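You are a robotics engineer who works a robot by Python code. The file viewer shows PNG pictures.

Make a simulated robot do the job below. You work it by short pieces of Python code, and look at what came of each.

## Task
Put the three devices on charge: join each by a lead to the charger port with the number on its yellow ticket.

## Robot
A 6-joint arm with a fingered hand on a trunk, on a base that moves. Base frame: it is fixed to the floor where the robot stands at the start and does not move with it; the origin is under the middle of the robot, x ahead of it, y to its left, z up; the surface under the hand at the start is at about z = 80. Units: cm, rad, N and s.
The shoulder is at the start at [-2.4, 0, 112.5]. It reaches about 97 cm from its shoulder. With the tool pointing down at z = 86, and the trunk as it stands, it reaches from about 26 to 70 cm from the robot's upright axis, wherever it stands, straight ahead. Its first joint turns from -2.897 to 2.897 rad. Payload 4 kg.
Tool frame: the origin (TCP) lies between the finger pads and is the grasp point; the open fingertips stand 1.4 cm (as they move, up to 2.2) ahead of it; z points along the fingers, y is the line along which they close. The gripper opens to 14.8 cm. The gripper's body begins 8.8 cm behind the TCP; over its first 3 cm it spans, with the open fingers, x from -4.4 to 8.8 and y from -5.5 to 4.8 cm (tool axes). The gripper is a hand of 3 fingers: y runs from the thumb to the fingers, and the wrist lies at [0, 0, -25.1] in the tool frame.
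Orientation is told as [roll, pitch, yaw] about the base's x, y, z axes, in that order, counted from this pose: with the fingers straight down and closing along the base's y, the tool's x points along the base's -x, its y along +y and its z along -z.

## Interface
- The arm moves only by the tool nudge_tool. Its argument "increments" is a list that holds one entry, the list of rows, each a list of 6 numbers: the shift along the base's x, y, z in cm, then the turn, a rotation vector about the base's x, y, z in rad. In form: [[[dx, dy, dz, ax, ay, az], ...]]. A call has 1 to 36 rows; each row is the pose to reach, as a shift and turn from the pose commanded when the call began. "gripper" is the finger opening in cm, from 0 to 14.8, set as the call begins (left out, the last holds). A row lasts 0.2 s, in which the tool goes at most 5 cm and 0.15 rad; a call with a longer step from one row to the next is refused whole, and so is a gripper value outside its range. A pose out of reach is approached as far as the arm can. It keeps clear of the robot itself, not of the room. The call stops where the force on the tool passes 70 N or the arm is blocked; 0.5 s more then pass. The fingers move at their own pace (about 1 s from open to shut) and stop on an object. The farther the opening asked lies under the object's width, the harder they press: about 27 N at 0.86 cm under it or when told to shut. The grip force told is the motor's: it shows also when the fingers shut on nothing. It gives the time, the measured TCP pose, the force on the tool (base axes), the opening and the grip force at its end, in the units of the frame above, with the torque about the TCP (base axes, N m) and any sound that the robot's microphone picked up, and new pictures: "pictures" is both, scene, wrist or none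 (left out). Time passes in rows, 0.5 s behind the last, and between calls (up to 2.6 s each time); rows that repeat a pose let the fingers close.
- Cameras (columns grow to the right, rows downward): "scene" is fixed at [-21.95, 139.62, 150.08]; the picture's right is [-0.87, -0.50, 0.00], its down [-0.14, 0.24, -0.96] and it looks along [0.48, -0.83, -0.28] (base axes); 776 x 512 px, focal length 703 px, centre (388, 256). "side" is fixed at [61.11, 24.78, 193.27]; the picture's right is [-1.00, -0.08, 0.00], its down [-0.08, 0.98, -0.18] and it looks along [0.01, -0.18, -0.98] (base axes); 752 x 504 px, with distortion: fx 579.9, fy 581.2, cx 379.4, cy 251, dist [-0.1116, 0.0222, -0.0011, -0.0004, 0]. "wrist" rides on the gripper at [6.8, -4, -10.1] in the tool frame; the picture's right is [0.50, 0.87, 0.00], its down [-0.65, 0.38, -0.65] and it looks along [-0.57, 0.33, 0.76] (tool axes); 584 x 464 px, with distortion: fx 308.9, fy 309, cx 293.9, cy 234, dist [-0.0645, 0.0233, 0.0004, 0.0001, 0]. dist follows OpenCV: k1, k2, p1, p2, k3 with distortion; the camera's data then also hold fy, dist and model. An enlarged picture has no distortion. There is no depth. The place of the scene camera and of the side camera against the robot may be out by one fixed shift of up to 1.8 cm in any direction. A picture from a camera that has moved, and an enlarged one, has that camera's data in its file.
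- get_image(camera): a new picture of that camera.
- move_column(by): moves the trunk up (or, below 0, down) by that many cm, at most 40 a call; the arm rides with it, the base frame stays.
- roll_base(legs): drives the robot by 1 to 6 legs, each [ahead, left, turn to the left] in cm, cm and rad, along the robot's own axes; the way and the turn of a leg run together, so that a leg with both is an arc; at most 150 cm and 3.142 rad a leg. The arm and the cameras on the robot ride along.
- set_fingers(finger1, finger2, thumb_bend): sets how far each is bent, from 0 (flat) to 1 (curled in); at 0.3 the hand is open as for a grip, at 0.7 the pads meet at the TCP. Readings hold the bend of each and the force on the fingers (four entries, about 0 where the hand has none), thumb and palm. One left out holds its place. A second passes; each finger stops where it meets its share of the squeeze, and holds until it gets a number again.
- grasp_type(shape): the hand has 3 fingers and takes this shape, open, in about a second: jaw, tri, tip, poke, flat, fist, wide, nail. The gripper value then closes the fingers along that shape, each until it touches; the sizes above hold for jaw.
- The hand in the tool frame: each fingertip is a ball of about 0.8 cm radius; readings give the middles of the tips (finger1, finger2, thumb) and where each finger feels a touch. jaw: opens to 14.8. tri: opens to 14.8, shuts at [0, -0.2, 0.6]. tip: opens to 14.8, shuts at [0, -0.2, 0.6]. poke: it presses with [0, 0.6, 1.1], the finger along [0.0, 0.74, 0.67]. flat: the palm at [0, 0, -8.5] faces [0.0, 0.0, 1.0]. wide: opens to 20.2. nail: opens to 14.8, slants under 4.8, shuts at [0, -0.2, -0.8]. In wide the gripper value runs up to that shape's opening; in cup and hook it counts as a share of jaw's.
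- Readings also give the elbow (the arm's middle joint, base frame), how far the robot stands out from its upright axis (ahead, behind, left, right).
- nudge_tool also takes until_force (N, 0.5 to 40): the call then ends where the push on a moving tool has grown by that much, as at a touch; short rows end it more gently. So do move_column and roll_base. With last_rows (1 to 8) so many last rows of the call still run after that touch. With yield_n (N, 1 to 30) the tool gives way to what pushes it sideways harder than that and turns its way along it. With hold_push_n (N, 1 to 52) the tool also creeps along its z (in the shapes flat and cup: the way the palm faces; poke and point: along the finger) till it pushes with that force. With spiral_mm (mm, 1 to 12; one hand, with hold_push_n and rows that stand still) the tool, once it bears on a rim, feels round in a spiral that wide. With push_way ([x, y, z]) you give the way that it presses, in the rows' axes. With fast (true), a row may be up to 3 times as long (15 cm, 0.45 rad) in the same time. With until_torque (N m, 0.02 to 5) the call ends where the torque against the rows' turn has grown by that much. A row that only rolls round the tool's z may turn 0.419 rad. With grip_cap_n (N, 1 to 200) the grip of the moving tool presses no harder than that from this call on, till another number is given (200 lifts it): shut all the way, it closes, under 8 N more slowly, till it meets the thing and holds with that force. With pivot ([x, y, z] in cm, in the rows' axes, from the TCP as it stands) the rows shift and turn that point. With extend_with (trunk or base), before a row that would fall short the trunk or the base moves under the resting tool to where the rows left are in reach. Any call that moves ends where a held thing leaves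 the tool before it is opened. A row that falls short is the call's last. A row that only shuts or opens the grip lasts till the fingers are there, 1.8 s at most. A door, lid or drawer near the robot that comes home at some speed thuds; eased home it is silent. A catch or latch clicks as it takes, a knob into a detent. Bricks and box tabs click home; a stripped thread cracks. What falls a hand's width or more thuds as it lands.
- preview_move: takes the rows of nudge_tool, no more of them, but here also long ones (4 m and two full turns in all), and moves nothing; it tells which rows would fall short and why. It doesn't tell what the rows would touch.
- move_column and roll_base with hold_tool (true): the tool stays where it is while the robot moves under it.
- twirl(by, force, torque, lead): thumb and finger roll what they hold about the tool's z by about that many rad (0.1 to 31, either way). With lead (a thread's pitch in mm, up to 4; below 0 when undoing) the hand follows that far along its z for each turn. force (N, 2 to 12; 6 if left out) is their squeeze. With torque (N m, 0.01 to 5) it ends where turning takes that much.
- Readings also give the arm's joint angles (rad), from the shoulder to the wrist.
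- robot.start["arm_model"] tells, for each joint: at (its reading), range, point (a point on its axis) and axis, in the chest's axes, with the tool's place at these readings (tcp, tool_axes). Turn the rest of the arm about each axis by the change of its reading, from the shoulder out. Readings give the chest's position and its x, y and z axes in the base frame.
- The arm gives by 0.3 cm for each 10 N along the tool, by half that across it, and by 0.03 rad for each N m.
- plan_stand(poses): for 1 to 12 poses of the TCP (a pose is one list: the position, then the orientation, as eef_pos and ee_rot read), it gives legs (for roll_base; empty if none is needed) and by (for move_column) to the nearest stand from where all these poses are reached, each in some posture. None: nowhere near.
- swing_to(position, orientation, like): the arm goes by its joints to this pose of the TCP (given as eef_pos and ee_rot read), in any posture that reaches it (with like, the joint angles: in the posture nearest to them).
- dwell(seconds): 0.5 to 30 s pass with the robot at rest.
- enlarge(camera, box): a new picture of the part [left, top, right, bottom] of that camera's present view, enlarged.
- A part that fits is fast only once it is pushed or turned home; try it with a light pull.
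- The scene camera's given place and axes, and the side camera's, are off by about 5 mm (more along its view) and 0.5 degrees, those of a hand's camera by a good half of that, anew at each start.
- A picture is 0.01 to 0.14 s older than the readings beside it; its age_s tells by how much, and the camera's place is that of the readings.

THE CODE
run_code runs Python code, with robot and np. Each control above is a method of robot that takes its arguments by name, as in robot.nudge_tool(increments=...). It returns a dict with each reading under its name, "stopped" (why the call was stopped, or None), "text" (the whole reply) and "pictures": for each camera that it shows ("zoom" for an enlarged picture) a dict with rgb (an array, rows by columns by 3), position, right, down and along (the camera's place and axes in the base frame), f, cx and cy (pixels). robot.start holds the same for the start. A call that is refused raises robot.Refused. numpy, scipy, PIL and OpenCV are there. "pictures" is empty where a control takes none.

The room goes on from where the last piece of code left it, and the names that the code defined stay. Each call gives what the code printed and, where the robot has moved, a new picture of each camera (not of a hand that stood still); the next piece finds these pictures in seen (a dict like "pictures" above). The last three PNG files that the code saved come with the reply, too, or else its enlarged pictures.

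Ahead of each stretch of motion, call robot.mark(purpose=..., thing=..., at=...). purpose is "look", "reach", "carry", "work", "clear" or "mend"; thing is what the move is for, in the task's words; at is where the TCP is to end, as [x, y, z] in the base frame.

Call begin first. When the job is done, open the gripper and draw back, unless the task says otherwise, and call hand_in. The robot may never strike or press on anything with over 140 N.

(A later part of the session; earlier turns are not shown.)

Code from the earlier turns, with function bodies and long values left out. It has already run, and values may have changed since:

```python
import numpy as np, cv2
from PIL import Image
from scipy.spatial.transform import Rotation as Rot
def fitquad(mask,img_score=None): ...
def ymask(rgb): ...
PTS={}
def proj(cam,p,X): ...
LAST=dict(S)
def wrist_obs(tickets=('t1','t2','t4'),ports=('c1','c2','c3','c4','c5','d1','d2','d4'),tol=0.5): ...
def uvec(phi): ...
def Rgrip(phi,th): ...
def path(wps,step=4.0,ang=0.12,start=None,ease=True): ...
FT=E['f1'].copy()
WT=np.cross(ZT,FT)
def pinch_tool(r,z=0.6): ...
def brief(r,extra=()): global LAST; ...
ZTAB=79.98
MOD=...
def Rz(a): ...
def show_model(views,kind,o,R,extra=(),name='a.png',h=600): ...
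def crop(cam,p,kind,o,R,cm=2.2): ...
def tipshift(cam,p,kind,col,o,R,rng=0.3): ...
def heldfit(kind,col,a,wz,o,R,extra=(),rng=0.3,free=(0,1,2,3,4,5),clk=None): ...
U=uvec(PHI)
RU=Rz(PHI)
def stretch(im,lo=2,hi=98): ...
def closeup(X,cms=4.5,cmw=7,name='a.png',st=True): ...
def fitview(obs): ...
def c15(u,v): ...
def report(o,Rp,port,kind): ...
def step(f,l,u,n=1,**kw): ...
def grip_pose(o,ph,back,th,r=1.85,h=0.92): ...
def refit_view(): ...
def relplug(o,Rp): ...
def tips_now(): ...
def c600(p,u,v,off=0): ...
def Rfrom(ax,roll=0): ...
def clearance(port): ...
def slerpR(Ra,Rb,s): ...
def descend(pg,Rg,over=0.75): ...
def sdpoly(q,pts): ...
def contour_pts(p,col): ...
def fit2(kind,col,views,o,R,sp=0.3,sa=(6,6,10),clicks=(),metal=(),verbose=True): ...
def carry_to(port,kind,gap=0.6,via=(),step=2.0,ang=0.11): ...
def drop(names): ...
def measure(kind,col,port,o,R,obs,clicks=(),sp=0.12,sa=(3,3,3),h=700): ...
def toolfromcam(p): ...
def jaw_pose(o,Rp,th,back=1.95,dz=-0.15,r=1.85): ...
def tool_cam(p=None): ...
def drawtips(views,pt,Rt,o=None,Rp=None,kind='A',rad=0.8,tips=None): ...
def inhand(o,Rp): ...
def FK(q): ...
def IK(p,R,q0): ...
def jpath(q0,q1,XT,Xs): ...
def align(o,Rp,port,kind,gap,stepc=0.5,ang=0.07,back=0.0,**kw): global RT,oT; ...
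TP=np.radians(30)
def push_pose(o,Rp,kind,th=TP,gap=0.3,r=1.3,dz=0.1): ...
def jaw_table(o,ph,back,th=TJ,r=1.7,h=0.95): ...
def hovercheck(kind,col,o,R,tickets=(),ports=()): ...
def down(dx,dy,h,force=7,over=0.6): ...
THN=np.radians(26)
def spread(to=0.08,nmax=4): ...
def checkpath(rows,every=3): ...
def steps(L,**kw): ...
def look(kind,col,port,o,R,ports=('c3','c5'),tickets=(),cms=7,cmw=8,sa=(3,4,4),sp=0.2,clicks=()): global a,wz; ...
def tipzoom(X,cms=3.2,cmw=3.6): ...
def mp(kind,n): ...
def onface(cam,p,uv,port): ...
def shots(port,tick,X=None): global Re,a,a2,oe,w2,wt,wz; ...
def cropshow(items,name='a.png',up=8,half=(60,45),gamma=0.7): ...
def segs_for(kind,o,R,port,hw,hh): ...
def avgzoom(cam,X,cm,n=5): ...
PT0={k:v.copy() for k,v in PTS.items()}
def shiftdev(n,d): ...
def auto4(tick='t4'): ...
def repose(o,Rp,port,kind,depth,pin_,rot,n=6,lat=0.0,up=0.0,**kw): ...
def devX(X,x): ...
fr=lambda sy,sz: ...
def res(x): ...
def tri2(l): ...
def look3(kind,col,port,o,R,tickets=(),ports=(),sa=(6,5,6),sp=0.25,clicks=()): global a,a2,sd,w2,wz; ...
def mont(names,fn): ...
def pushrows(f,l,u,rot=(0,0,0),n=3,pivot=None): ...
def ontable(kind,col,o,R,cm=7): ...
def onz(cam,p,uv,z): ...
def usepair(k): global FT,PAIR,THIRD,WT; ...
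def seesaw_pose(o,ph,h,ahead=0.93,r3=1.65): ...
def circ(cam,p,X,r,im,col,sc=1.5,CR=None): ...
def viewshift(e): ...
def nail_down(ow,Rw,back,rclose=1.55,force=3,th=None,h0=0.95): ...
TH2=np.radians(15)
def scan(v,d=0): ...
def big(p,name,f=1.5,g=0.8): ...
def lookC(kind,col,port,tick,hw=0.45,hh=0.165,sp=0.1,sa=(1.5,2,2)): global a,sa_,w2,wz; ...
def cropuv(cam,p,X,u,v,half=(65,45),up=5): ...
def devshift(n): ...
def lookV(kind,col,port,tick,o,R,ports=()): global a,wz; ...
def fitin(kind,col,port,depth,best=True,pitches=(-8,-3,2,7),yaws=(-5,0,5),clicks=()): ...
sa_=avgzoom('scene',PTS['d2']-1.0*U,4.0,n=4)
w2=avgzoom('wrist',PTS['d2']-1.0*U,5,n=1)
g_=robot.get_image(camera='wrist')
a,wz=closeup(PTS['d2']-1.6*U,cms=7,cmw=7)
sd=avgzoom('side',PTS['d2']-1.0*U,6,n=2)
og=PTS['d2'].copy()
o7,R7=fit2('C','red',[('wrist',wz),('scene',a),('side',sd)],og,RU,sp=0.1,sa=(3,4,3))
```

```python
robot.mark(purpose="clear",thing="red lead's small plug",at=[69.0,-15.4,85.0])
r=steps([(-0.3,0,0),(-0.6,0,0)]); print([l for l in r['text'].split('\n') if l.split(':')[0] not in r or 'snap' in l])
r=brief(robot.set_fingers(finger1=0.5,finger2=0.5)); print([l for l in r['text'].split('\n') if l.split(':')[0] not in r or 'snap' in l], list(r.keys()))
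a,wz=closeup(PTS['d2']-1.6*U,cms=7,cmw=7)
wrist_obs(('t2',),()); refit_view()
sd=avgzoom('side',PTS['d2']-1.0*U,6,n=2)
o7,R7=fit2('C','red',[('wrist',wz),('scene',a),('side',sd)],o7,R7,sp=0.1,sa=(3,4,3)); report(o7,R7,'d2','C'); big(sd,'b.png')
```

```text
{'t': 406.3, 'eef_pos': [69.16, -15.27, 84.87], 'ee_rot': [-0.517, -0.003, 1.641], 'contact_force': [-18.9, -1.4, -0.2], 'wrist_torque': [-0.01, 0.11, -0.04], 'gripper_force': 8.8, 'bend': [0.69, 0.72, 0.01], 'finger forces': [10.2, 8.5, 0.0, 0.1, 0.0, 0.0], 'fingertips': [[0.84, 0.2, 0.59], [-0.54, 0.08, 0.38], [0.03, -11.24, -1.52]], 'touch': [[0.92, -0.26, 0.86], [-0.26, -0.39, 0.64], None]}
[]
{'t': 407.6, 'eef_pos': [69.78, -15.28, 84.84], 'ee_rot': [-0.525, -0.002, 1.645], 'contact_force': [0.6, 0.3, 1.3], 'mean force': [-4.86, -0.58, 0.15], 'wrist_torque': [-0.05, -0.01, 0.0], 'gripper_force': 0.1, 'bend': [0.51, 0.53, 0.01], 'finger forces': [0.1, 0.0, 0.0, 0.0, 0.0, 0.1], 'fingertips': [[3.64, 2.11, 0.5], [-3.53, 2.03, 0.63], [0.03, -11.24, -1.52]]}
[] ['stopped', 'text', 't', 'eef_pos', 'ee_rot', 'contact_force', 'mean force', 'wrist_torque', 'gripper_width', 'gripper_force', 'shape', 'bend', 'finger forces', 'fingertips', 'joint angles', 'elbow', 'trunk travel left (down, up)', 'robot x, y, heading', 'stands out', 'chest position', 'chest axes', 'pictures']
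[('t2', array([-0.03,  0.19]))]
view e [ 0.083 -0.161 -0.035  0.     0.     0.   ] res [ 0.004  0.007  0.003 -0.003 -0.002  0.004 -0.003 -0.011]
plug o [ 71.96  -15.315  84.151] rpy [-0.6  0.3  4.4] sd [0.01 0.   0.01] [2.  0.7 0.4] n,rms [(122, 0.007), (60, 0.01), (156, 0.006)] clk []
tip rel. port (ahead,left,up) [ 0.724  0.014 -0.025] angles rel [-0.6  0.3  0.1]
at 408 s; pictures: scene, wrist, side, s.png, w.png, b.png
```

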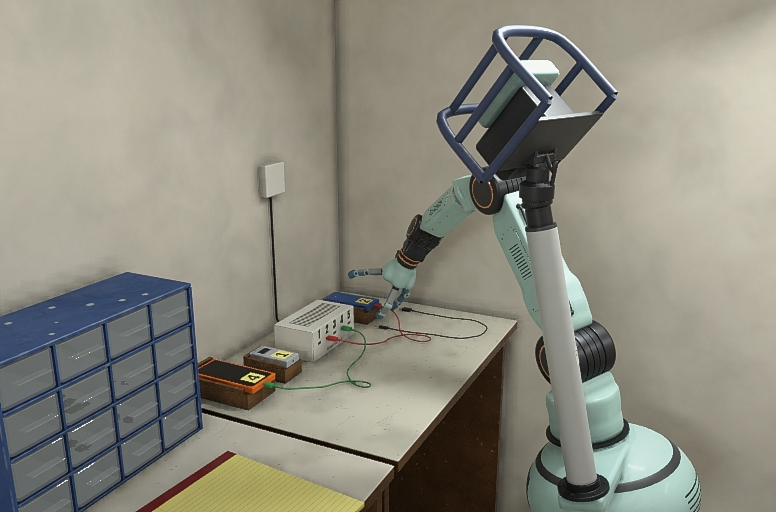

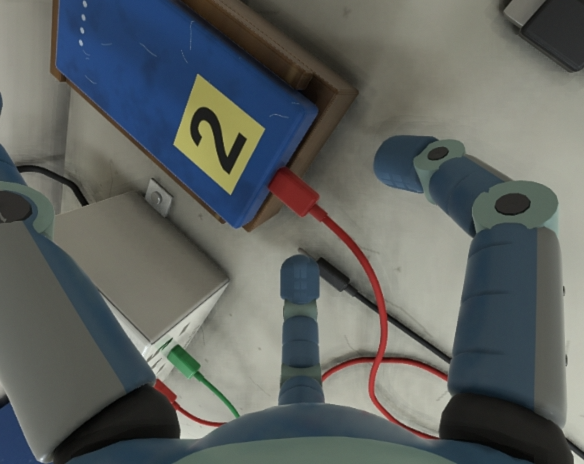

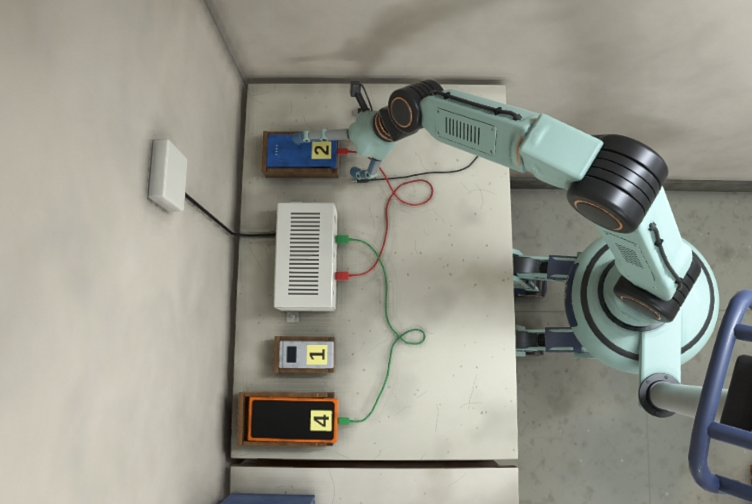

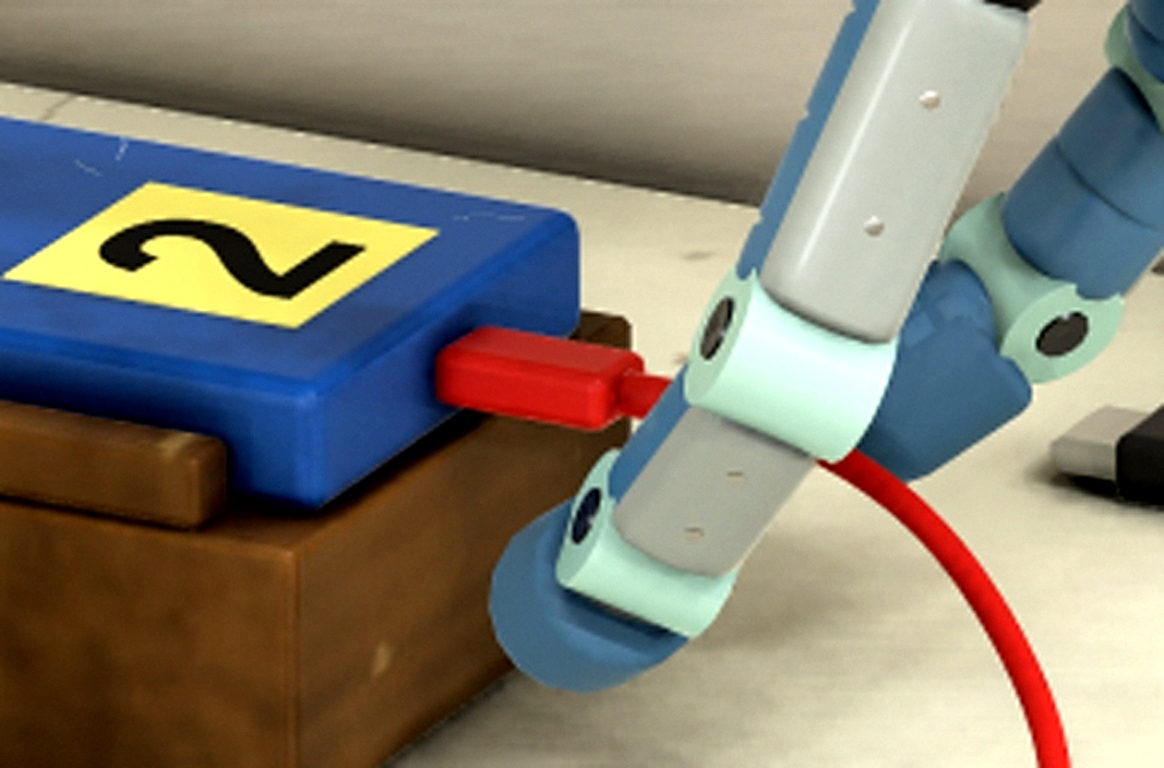

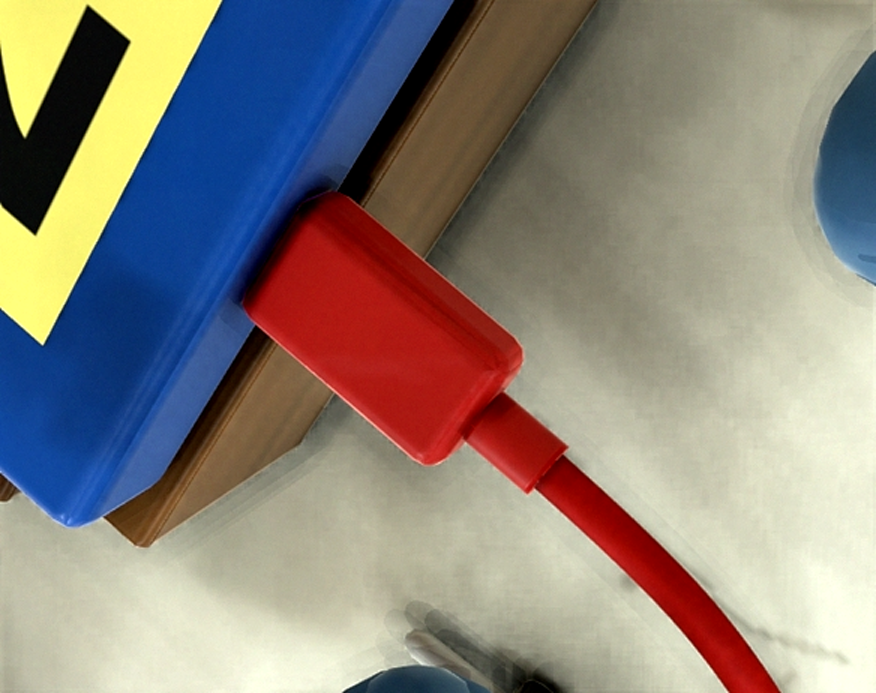

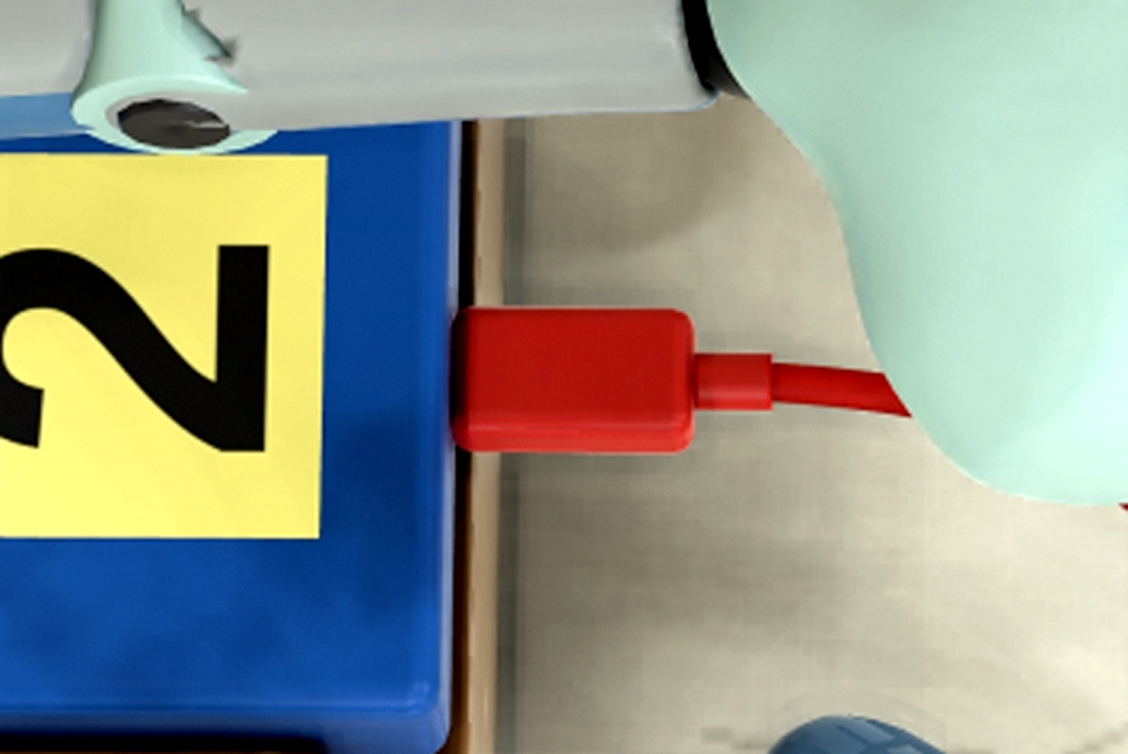

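```python
def devpos(n):
    ks=['t'+n+k for k in ('fl','fr','nl','nr')]; X=np.array([PT0[k] for k in ks]); out=[]
    for cam in ('side','scene'):
        p=avgzoom(cam,X.mean(0),9,n=3); q=fitquad(ymask(p['rgb'])); pr=proj(cam,p,X)
        j=[np.argmin(np.linalg.norm(q-a_-(q.mean(0)-pr.mean(0)),axis=1)) for a_ in pr]
        Y=np.array([onz(cam,p,q[j[i]],X[i,2]) for i in range(4)]).reshape(4,3)
        out.append(((Y-X)@RU).mean(0)); print(n,cam,np.round((Y-X)@RU,3)[:,:2].tolist())
    return out
s2_=devpos('2'); s4_=devpos('4'); print(s2_,s4_)
g4=avgzoom('side',PT0['d4']-2.1*U,6,n=3); g4s=avgzoom('scene',PT0['d4']-2.1*U,6,n=3)
og,Rg=fit2('C','green',[('side',g4),('scene',g4s)],PT0['d4']+RU@s4_[0],RU,sp=0.2,sa=(3,3,3)); print('green shoulder rel. face',(og-PT0['d4'])@RU-s4_[0])
sd=avgzoom('side',PTS['d2']-1.0*U,6,n=3)
og,Rg=fit2('C','red',[('side',sd),('scene',a)],o7,RU,sp=0.2,sa=(3,3,3)); print('red shoulder rel. face',(og-PT0['d2'])@RU-s2_[0])
Image.fromarray(np.vstack([stretch(g4['rgb']),stretch(sd['rgb'])])).resize((1128,1512),Image.BICUBIC).save('a.png')
```

```text
2 side [[0.061, 0.009], [0.054, -0.001], [0.045, 0.013], [0.041, 0.002]]
2 scene [[0.044, -0.004], [0.035, 0.041], [0.062, -0.03], [0.06, 0.017]]
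4 side [[-0.927, 0.055], [-0.966, 0.052], [-0.924, 0.095], [-0.961, 0.091]]
4 scene [[-0.933, 0.06], [-0.971, 0.057], [-0.921, 0.082], [-0.96, 0.08]]
[array([0.05 , 0.006, 0.   ]), array([0.05 , 0.006, 0.   ])] [array([-0.945,  0.073,  0.   ]), array([-0.946,  0.07 ,  0.   ])]
plug o [67.028 36.587 84.172] rpy [-0.8  1.4  2.2] sd [0.01 0.   0.01] [1.9 0.5 0.4] n,rms [(187, 0.009), (145, 0.009)] clk []
green shoulder rel. face [ 0.009  0.053 -0.001]
plug o [ 71.95  -15.312  84.163] rpy [-0.5  0.2  4.2] sd [0.01 0.01 0.01] [2.  1.2 0.7] n,rms [(157, 0.005), (60, 0.008)] clk []
red shoulder rel. face [ 0.064  0.011 -0.01 ]
at 408 s; pictures: a.png
```

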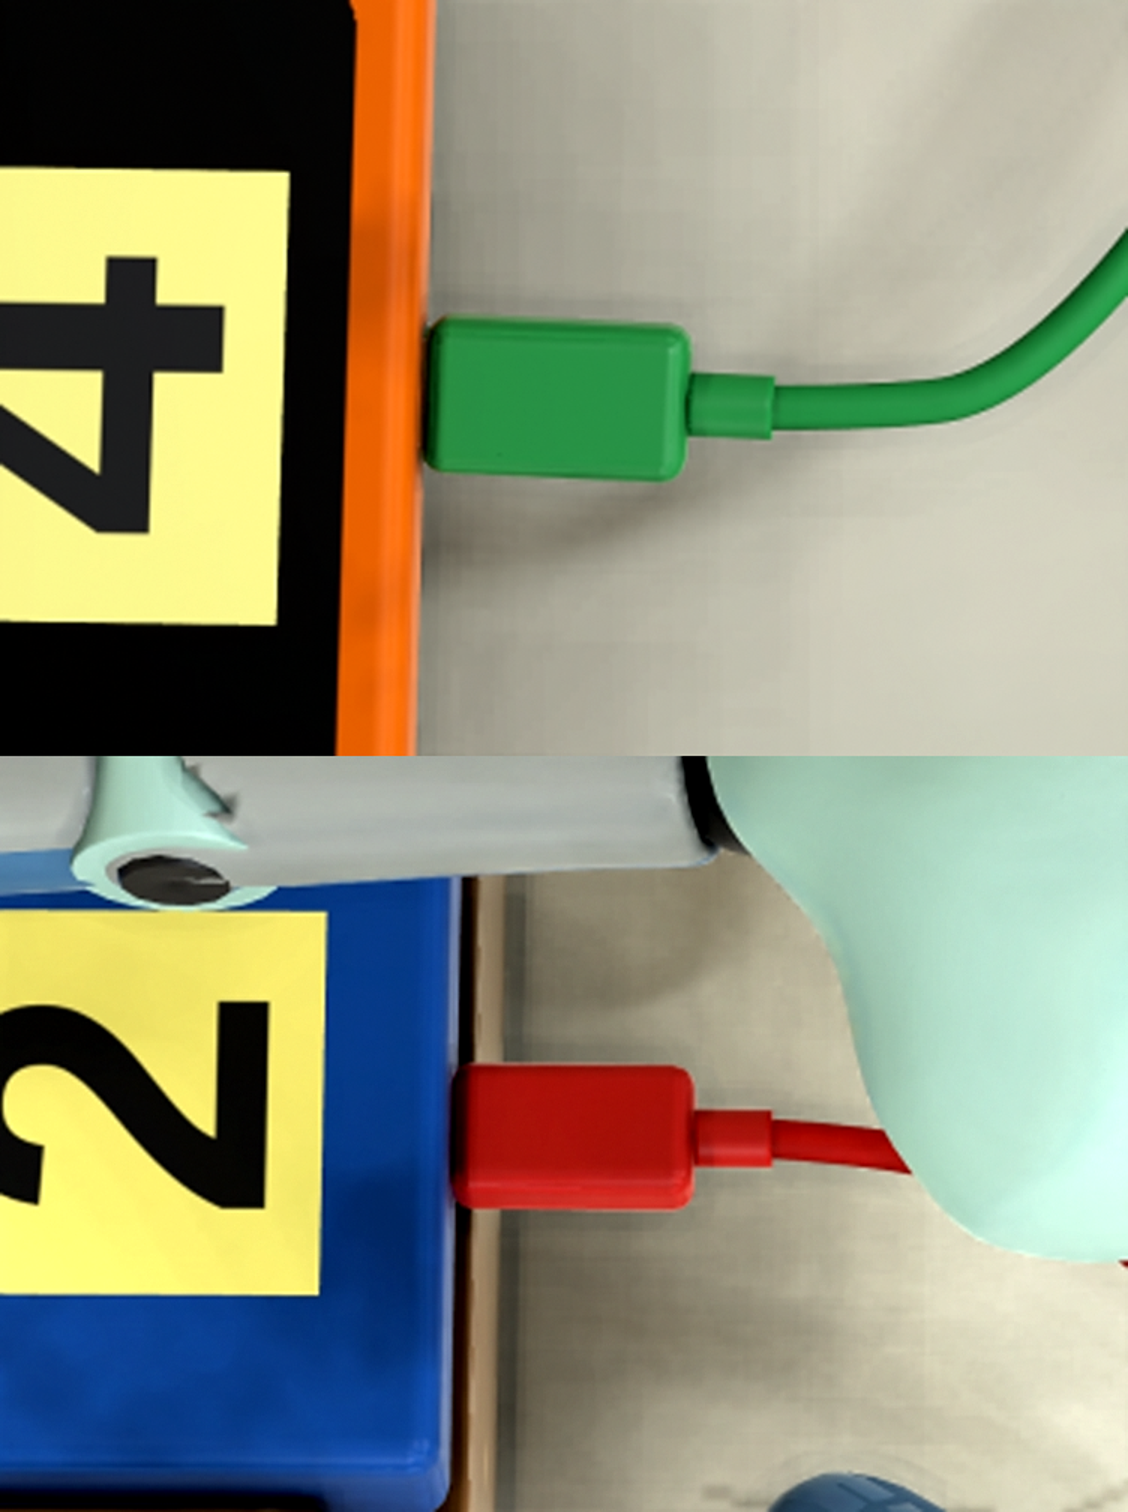

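```python
usepair('t'); print(THN,TP,TH2,FT,WT,PAIR,THIRD, MOD['A'],MOD['J'])
oA=np.array([67.5,-25.6,ZTAB+0.4]); RA=Rz(np.radians(7)) if Rz(0.1).shape==(3,3) else None
try:
    oA,RA,c_,s_=ontable('A','black',oA,RA)
    show_model([('scene',c_),('side',s_)],'A',oA,RA,name='a.png',h=500)
except Exception as e: print('err',e)
```

```text
0.4537856055185257 0.5235987755982988 0.2617993877991494 [0.866 0.5   0.   ] [-0.5    0.866  0.   ] [1, 2] 0 {'L': 2.6, 'w': 0.8, 'h': 0.4, 'l': 0.9, 'mw': 0.6, 'mh': 0.225, 'rad': 0.18, 'ch': 0.2, 'cy': 0.07, 'cz': 0.13} {'L': 2.4, 'w': 0.43, 'h': 0.43, 'l': 1.4, 'mw': 0.175, 'mh': 0.175, 'rad': 0.18, 'ch': 0.2, 'cy': 0.11, 'cz': 0.11}
plug o [ 67.466 -25.805  80.388] rpy [-0.2  0.  -0.2] sd [0.03 0.02 0.02] [0.5 0.9 2. ] n,rms [(66, 0.026), (32, 0.035)] clk []
at 408 s; pictures: a.png
```

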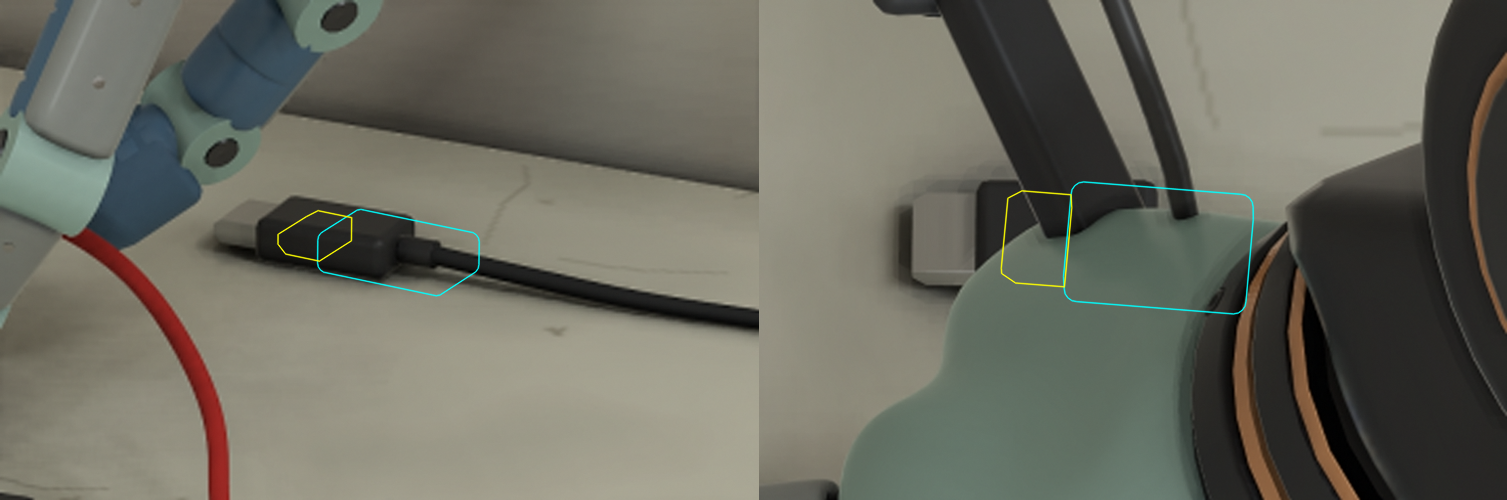

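```python
oA=np.array([68.8,-25.65,ZTAB+0.4]); RA=Rz(np.radians(4.5))
oA,RA,c_,s_=ontable('A','black',oA,RA)
show_model([('scene',c_),('side',s_)],'A',oA,RA,name='a.png',h=500)
ph=Rot.from_matrix(RA).as_euler('xyz')[2]; ph=np.radians(4.5)
Rg=Rgrip(ph,THN); t=oA-2.3*uvec(ph); t[2]=ZTAB+3.0
pg=t-Rg@pinch_tool(2.1,-0.6); p_,R_=tool_cam(); print(pg,Rot.from_matrix(Rg@R_.T).as_rotvec())
def Rmid(psi,th):  # tilt th toward heading, hand rolled psi about its own z from the f1-forward pose
    return Rgrip(ph,th)@Rot.from_rotvec([0,0,psi]).as_matrix()
ps0=Rot.from_matrix(Rgrip(ph,TP).T@R_).as_rotvec(); print(ps0)
wps=[(p_+[-0.8,-0.2,3.0],Rmid(ps0[2]*0.88,0.5)),(np.array([67.5,-20.5,89.0]),Rmid(ps0[2]*0.4,0.42)),(pg+[0,0.2,2.2],Rmid(ps0[2]*0.06,THN)),(pg,Rg)]
rows=path(wps,2.5,0.14,start=(p_,R_)); print(len(rows)); checkpath(rows,2)
for row in rows[::2]:
    Rr=Rot.from_rotvec(row[3:]).as_matrix()@R_; pp=p_+row[:3]
    print(np.round(pp,1),'cam',np.round(pp+Rr@[6.8,-4,-10.1],1),'f2 knuckle',np.round(pp+Rr@[-5,2.9,-4],1),'f1 kn',np.round(pp+Rr@[5,2.9,-4],1))
```

```text
plug o [ 68.76  -25.724  80.352] rpy [-0.3  0.3  4.4] sd [0.02 0.02 0.01] [0.5 0.5 0.7] n,rms [(142, 0.015), (48, 0.021)] clk []
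[ 67.67  -25.81   82.901] [-0.987 -0.035  1.853]
[0.    0.001 2.099]
18
wrist [[0.67, 0.63, 2.07], [0.6, 0.69, 1.9], [0.57, 0.74, 1.65], [0.55, 0.79, 1.4], [0.53, 0.83, 1.14], [0.51, 0.86, 0.88], [0.55, 0.85, 0.57], [0.6, 0.83, 0.23], [0.64, 0.79, -0.04]] min|q5| 0.6259611384004459 max dq 0.16763368792749944
every row is in reach
fingertips at the last pose, as now bent (base frame): [[71.8, -25.3, 84.4], [66.4, -29.2, 81.6], [61.3, -16.4, 81.9]]
[ 69.6 -15.4  85.5] cam [ 68.8 -22.   96.5] f2 knuckle [ 64.5 -10.9  87.5] f1 kn [ 65.7 -20.8  87.7]
[ 68.9 -15.6  87.9] cam [ 69.5 -21.   99.5] f2 knuckle [ 63.  -12.   89.4] f1 kn [ 66.2 -21.4  90.7]
[ 68.3 -16.4  88.4] cam [ 70.2 -20.1 100.5] f2 knuckle [ 61.8 -14.1  89.7] f1 kn [ 67.1 -22.3  92. ]
[ 67.9 -17.7  88.8] cam [ 70.5 -19.5 101.2] f2 knuckle [ 61.  -16.9  89.9] f1 kn [ 68.  -23.3  93. ]
[ 67.6 -19.3  89. ] cam [ 70.5 -19.  101.4] f2 knuckle [ 60.7 -20.   90.2] f1 kn [ 69.  -24.2  93.8]
[ 67.5 -20.9  89. ] cam [ 70.1 -18.5 101.3] f2 knuckle [ 60.9 -23.   90.4] f1 kn [ 70.  -24.8  94.3]
[ 67.6 -23.1  88.1] cam [ 69.2 -18.8 100. ] f2 knuckle [ 61.6 -26.5  89.6] f1 kn [ 70.7 -25.7  93.8]
[ 67.7 -25.1  86.2] cam [ 67.8 -19.4  97.7] f2 knuckle [ 62.6 -29.6  88.1] f1 kn [ 71.1 -26.3  92.3]
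[ 67.7 -25.8  83.6] cam [ 66.4 -19.1  94.5] f2 knuckle [ 63.6 -31.   85.9] f1 kn [ 71.1 -25.7  89.7]
at 408 s; pictures: scene, wrist, side, a.png
```

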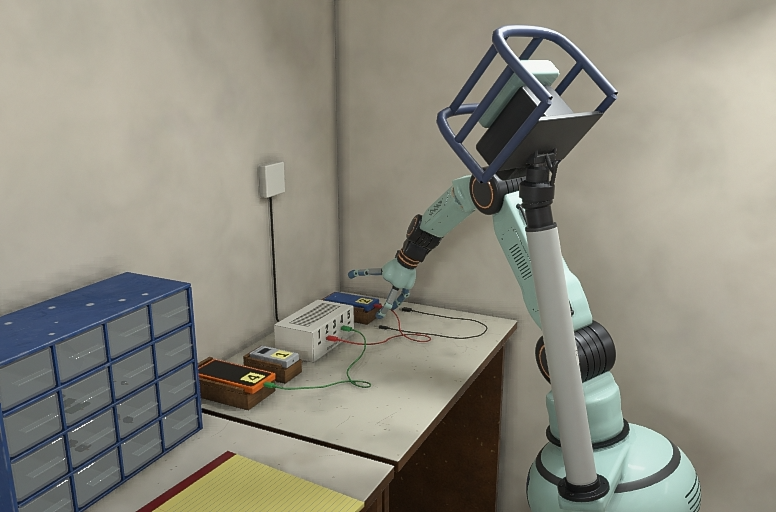

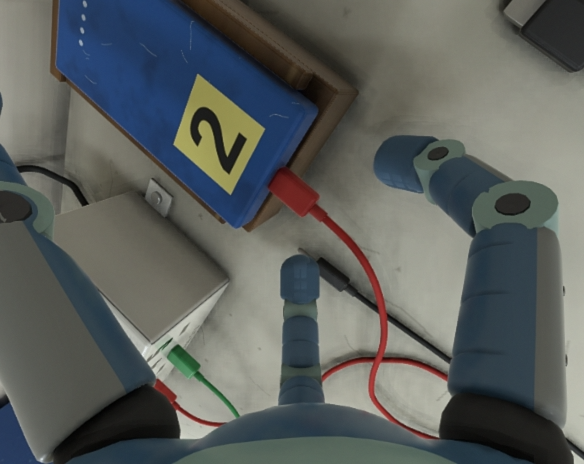

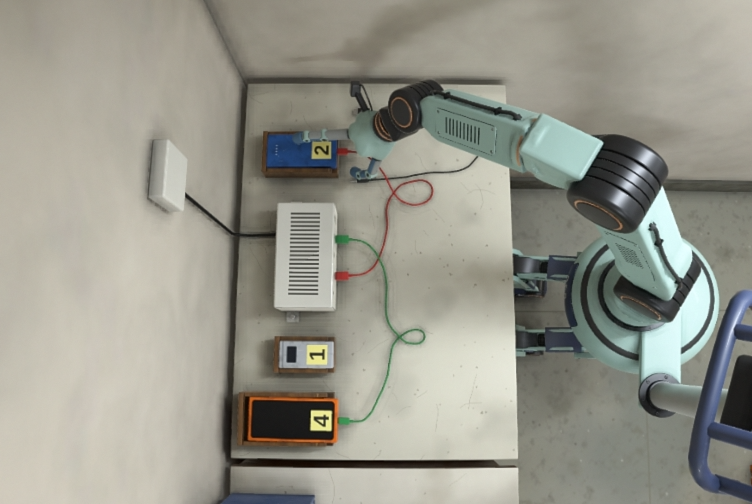

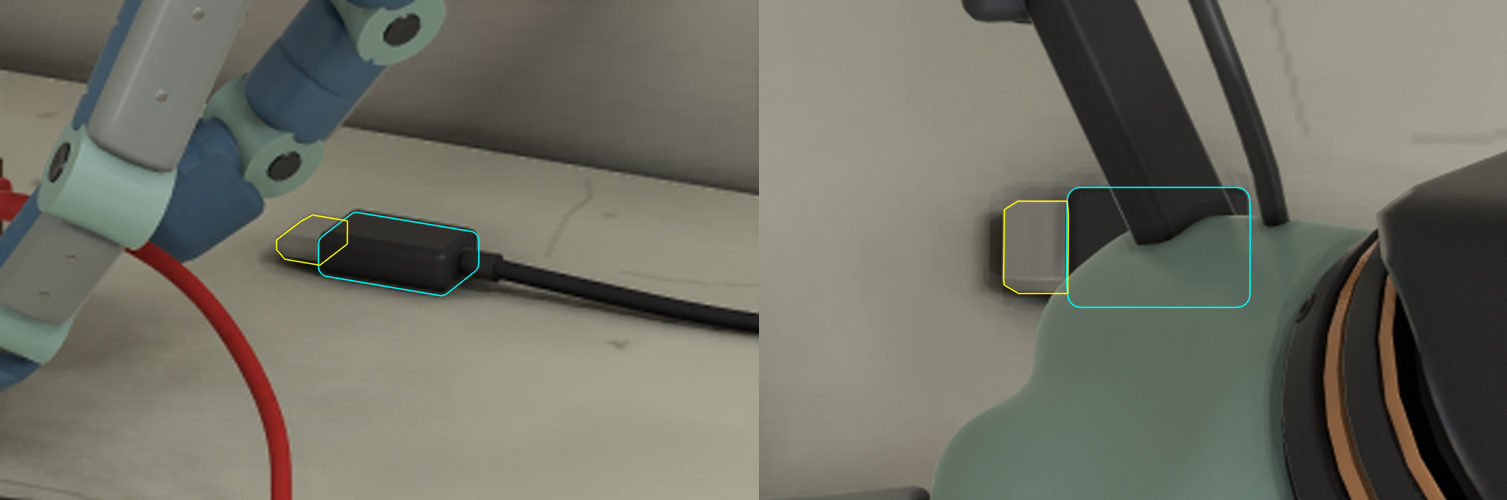

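```python
robot.mark(purpose="reach",thing="black lead's large plug",at=[67.7,-25.8,80.9])
r=brief(robot.nudge_tool(increments=[rows],gripper=2.8),('joint angles','shape'))
a,wz=closeup(oA-1.2*U,cms=9,cmw=9)
ow,Rw=hovercheck('A','black',oA,RA,tickets=('t2',))
show_model([('scene',a),('wrist',wz)],'A',ow,Rw,name='a.png',h=600)
```

```text
{'t': 411.7, 'eef_pos': [67.66, -25.75, 83.02], 'ee_rot': [0.238, 0.391, -2.496], 'contact_force': [-0.2, 0.0, 0.5], 'wrist_torque': [0.01, 0.04, -0.02], 'gripper_force': 0.1, 'bend': [0.77, 0.77, 0.35], 'finger forces': [0.0, 0.1, 0.0, 0.0, 0.1, 0.0], 'fingertips': [[0.76, 0.31, -1.49], [-0.74, 0.4, -1.59], [0.08, -5.36, 0.9]], 'joint angles': [0.675, 0.456, 0.0, 1.473, 0.642, 0.782, -0.079], 'shape': 'nail'}
[]
no points in this view
plug o [ 68.67  -25.535  80.351] rpy [-0.3  0.3  7.3] sd [0.02 0.02 0.01] [0.3 0.3 0.7] n,rms [(90, 0.032)] clk []
wrist-fixed diff [-0.074  0.195  0.   ]
tips [[-0.84, 0.07, 4.43], [-2.05, -0.69, 3.95], [-2.61, 4.77, 0.8]]
hand rel [  0.5 -26.3  -3.2]
at 414 s; pictures: scene, wrist, side, s.png, w.png, a.png
```

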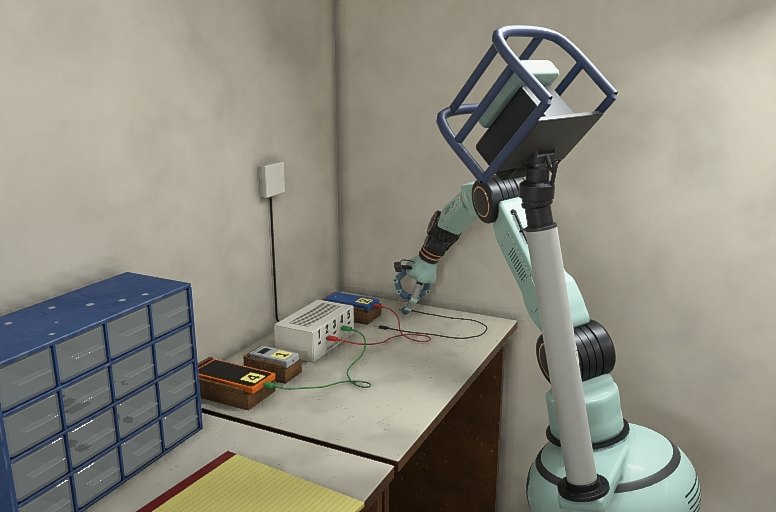

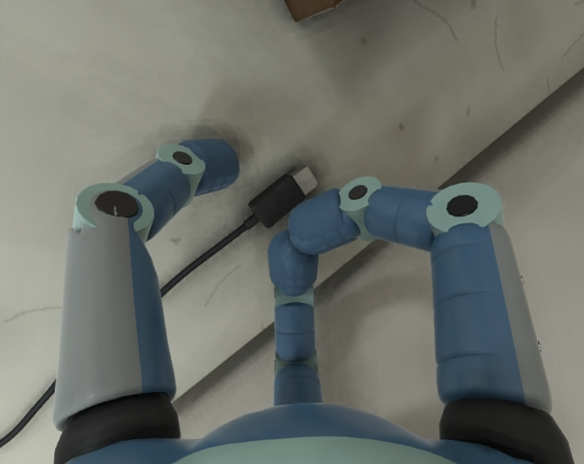

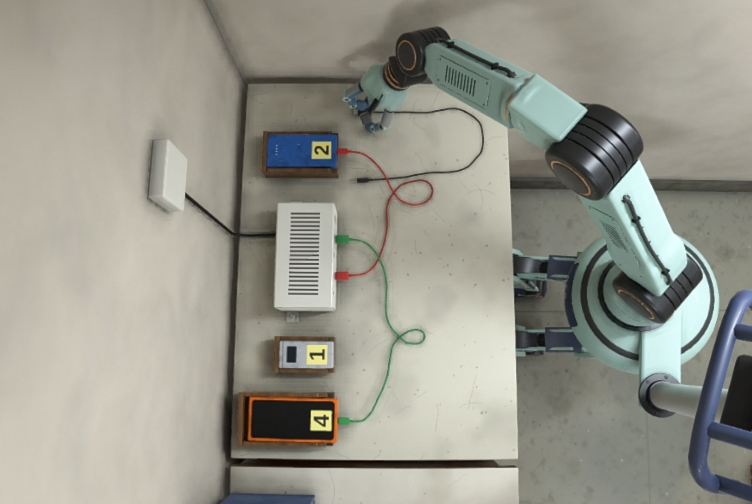

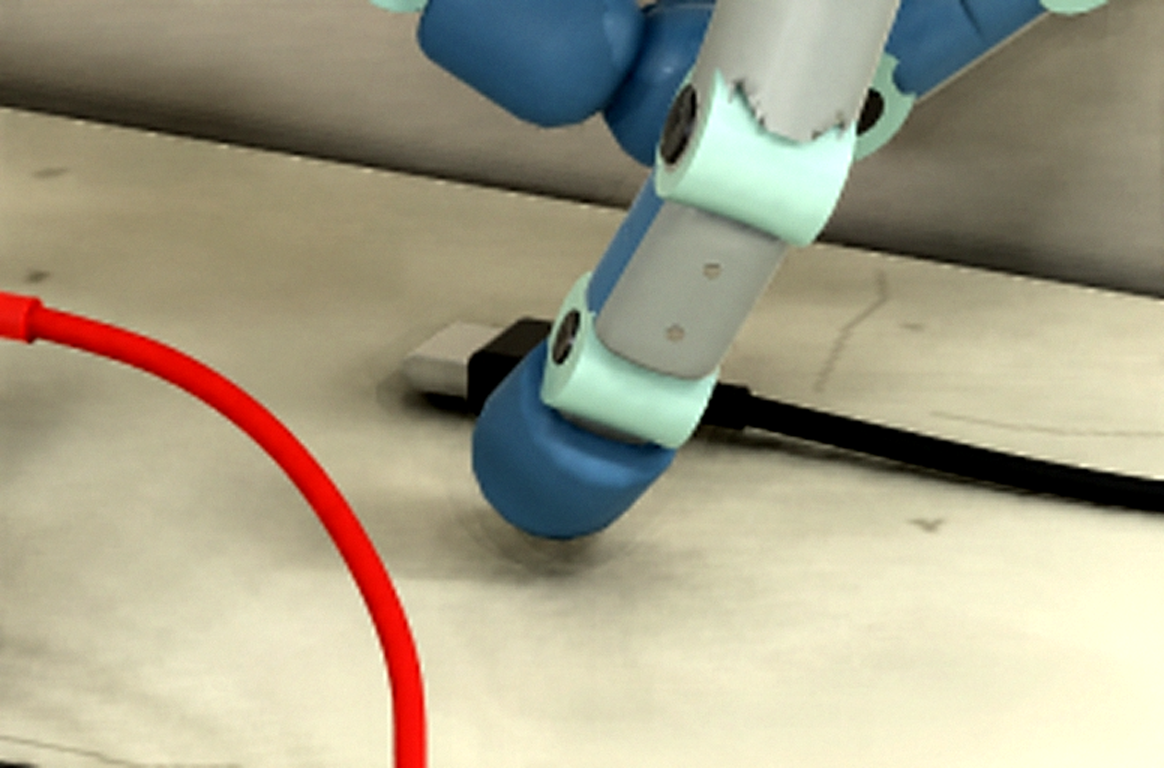

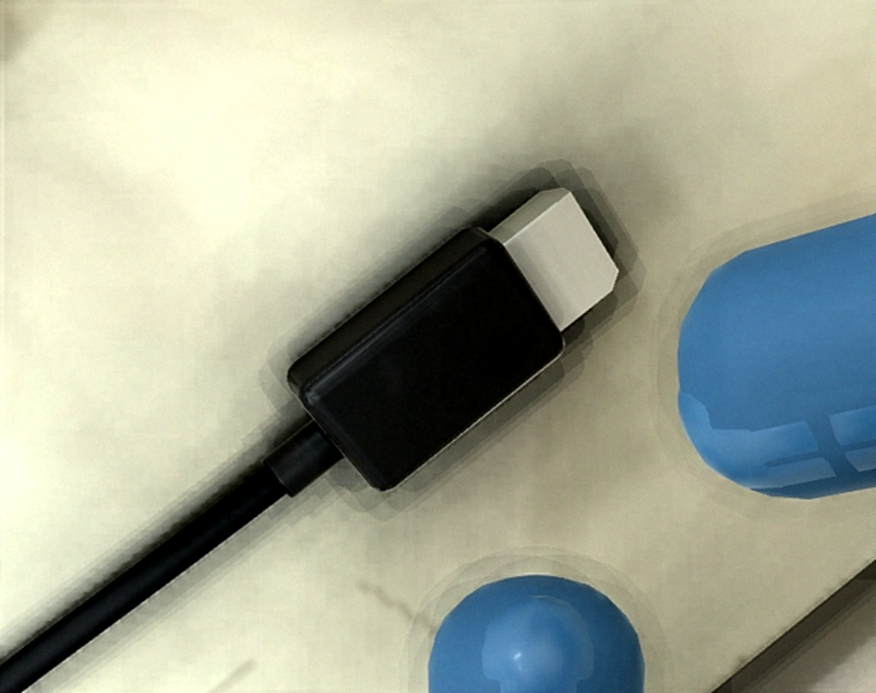

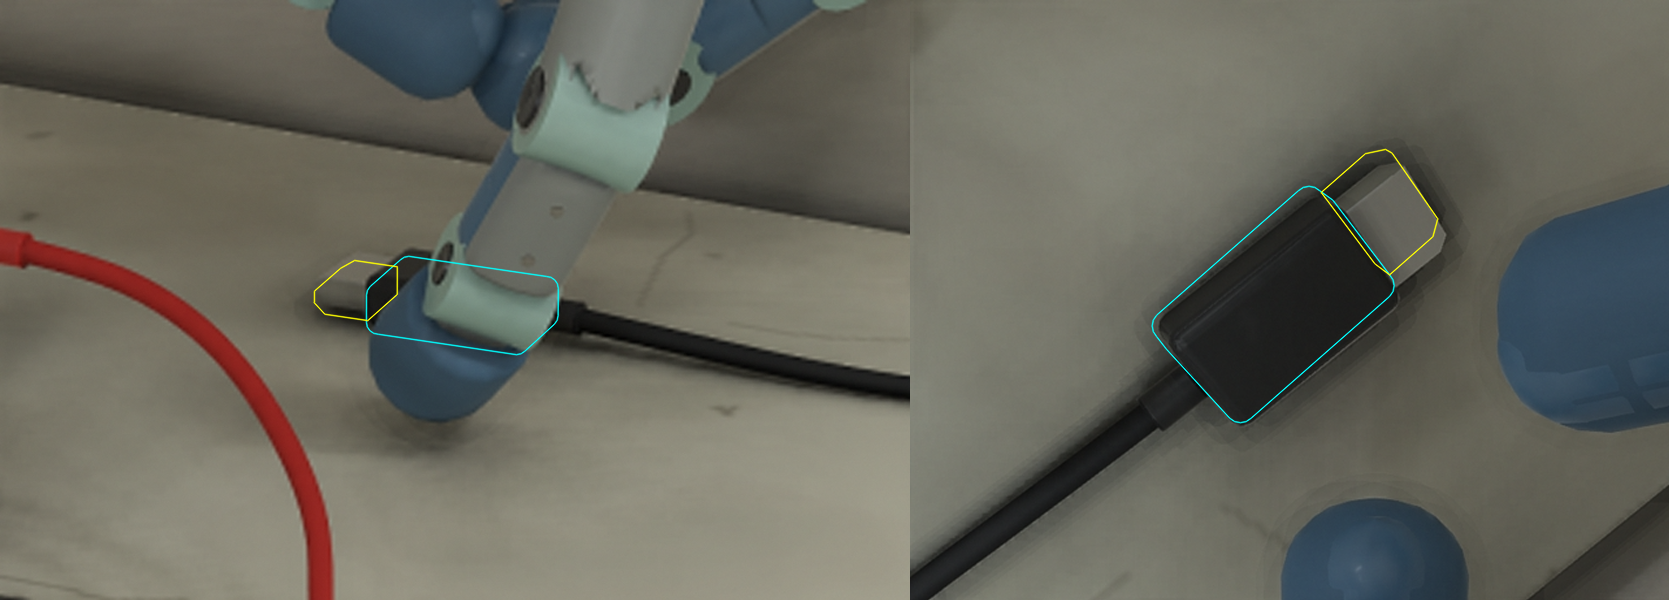

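```python
print(LAST['text'])
g1=robot.get_image(camera='wrist')['pictures']['wrist']
a,wz=closeup(oA-1.2*U+[0,0,1.5],cms=12,cmw=12)
g2=robot.get_image(camera='wrist')['pictures']['wrist']
Image.fromarray(np.hstack([g1['rgb'],g2['rgb']])).save('a.png')
```

```text
t: 411.7
eef_pos: [67.66, -25.75, 83.02]
ee_rot: [0.238, 0.391, -2.496]
contact_force: [-0.2, 0.0, 0.5]
wrist_torque: [0.01, 0.04, -0.02]
gripper_width: 7.55
gripper_force: 0.1
shape: nail
bend: [0.77, 0.77, 0.35]
finger forces: [0.0, 0.1, 0.0, 0.0, 0.1, 0.0]
fingertips: [[0.76, 0.31, -1.49], [-0.74, 0.4, -1.59], [0.08, -5.36, 0.9]]
joint angles: [0.675, 0.456, 0.0, 1.473, 0.642, 0.782, -0.079]
elbow: [33.16, -5.47, 119.74]
joints allow a turn about the tool's z of: [2.967, -2.793]
trunk travel left (down, up): [-7.6, 24.1]
robot x, y, heading: [13.65, 6.56, -0.003]
stands out: [58.7, 31.7, 35.2, 39.5]
chest position: [7.97, 7.09, 92.98]
chest axes: [[0.9741, -0.003, -0.226], [0.0031, 1.0, 0.0], [0.226, -0.0007, 0.9741]]
at 417 s; pictures: s.png, w.png, a.png
```

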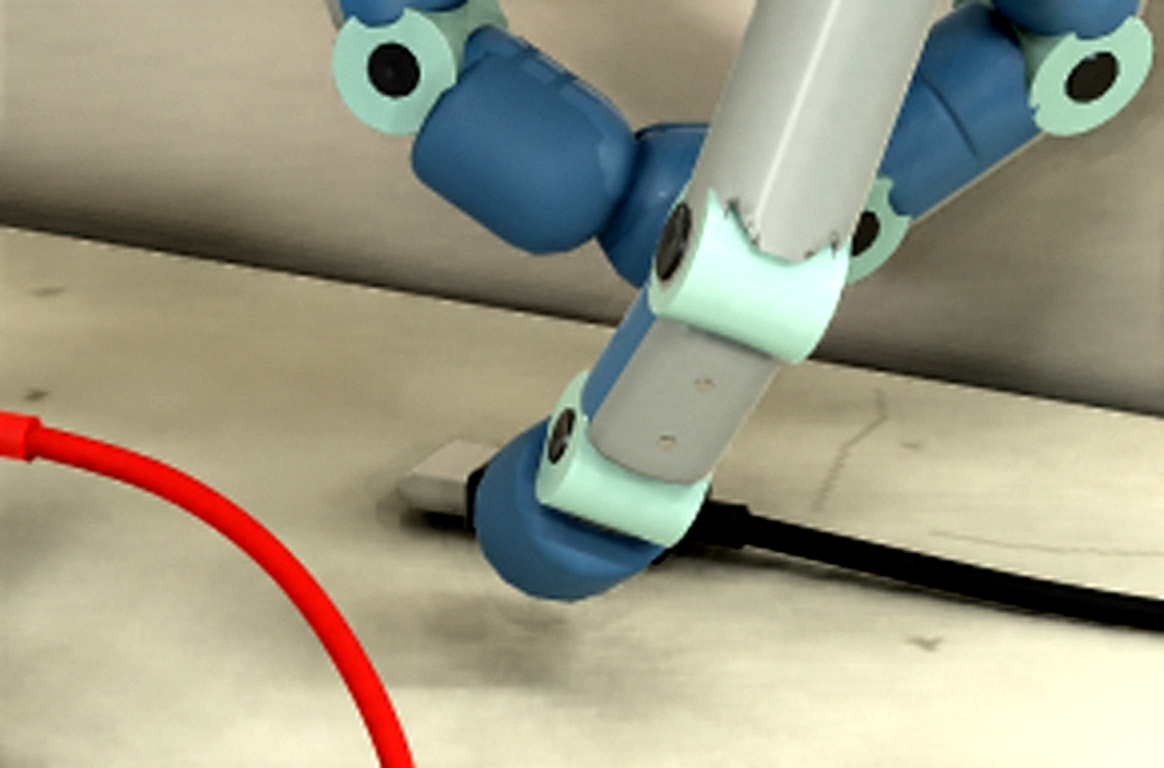

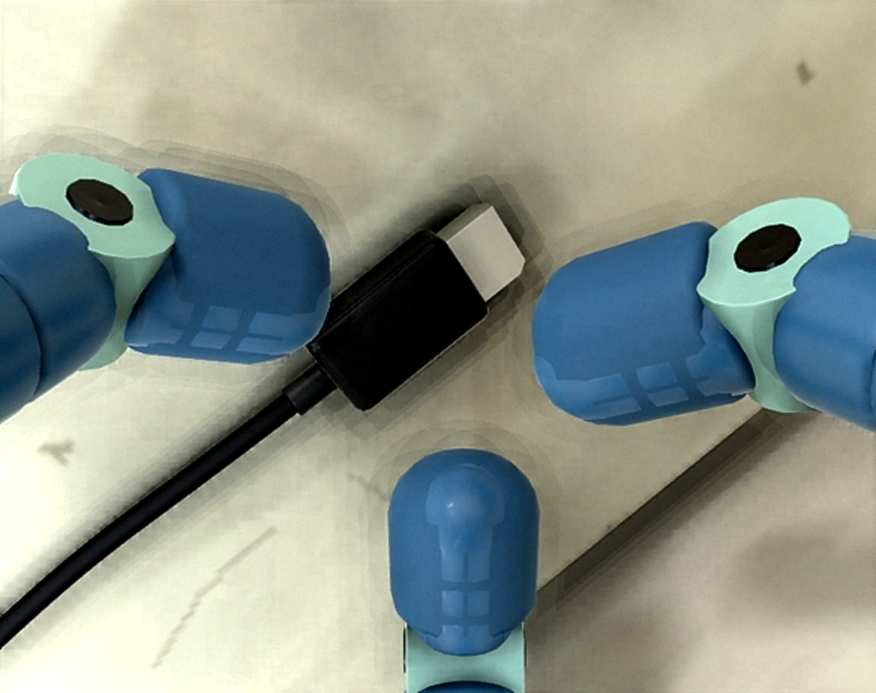

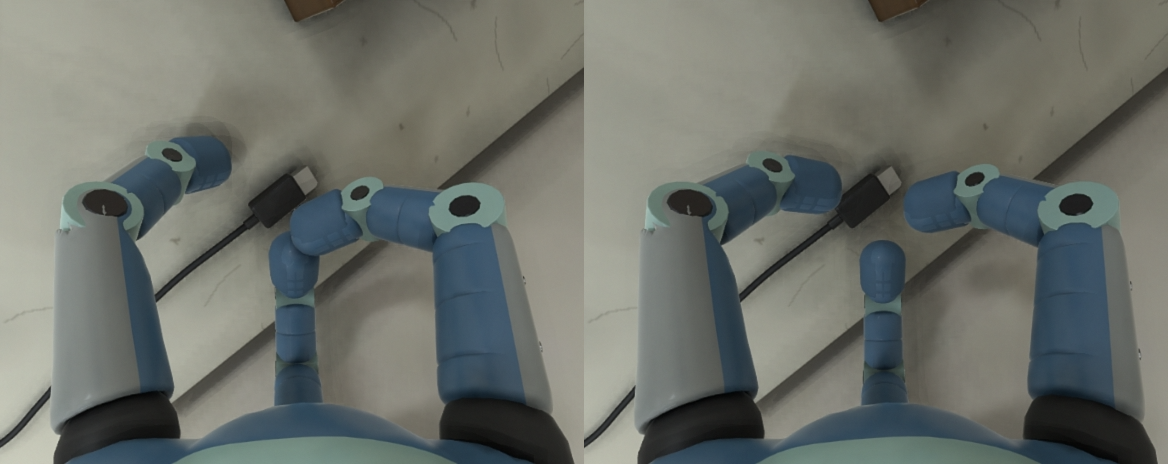

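```python
gs=[robot.get_image(camera='wrist')['pictures']['wrist']['rgb'] for i in range(6)]
Image.fromarray(np.vstack([np.hstack(gs[:3]),np.hstack(gs[3:])])).save('a.png')
```

```text
at 417 s; pictures: a.png
```

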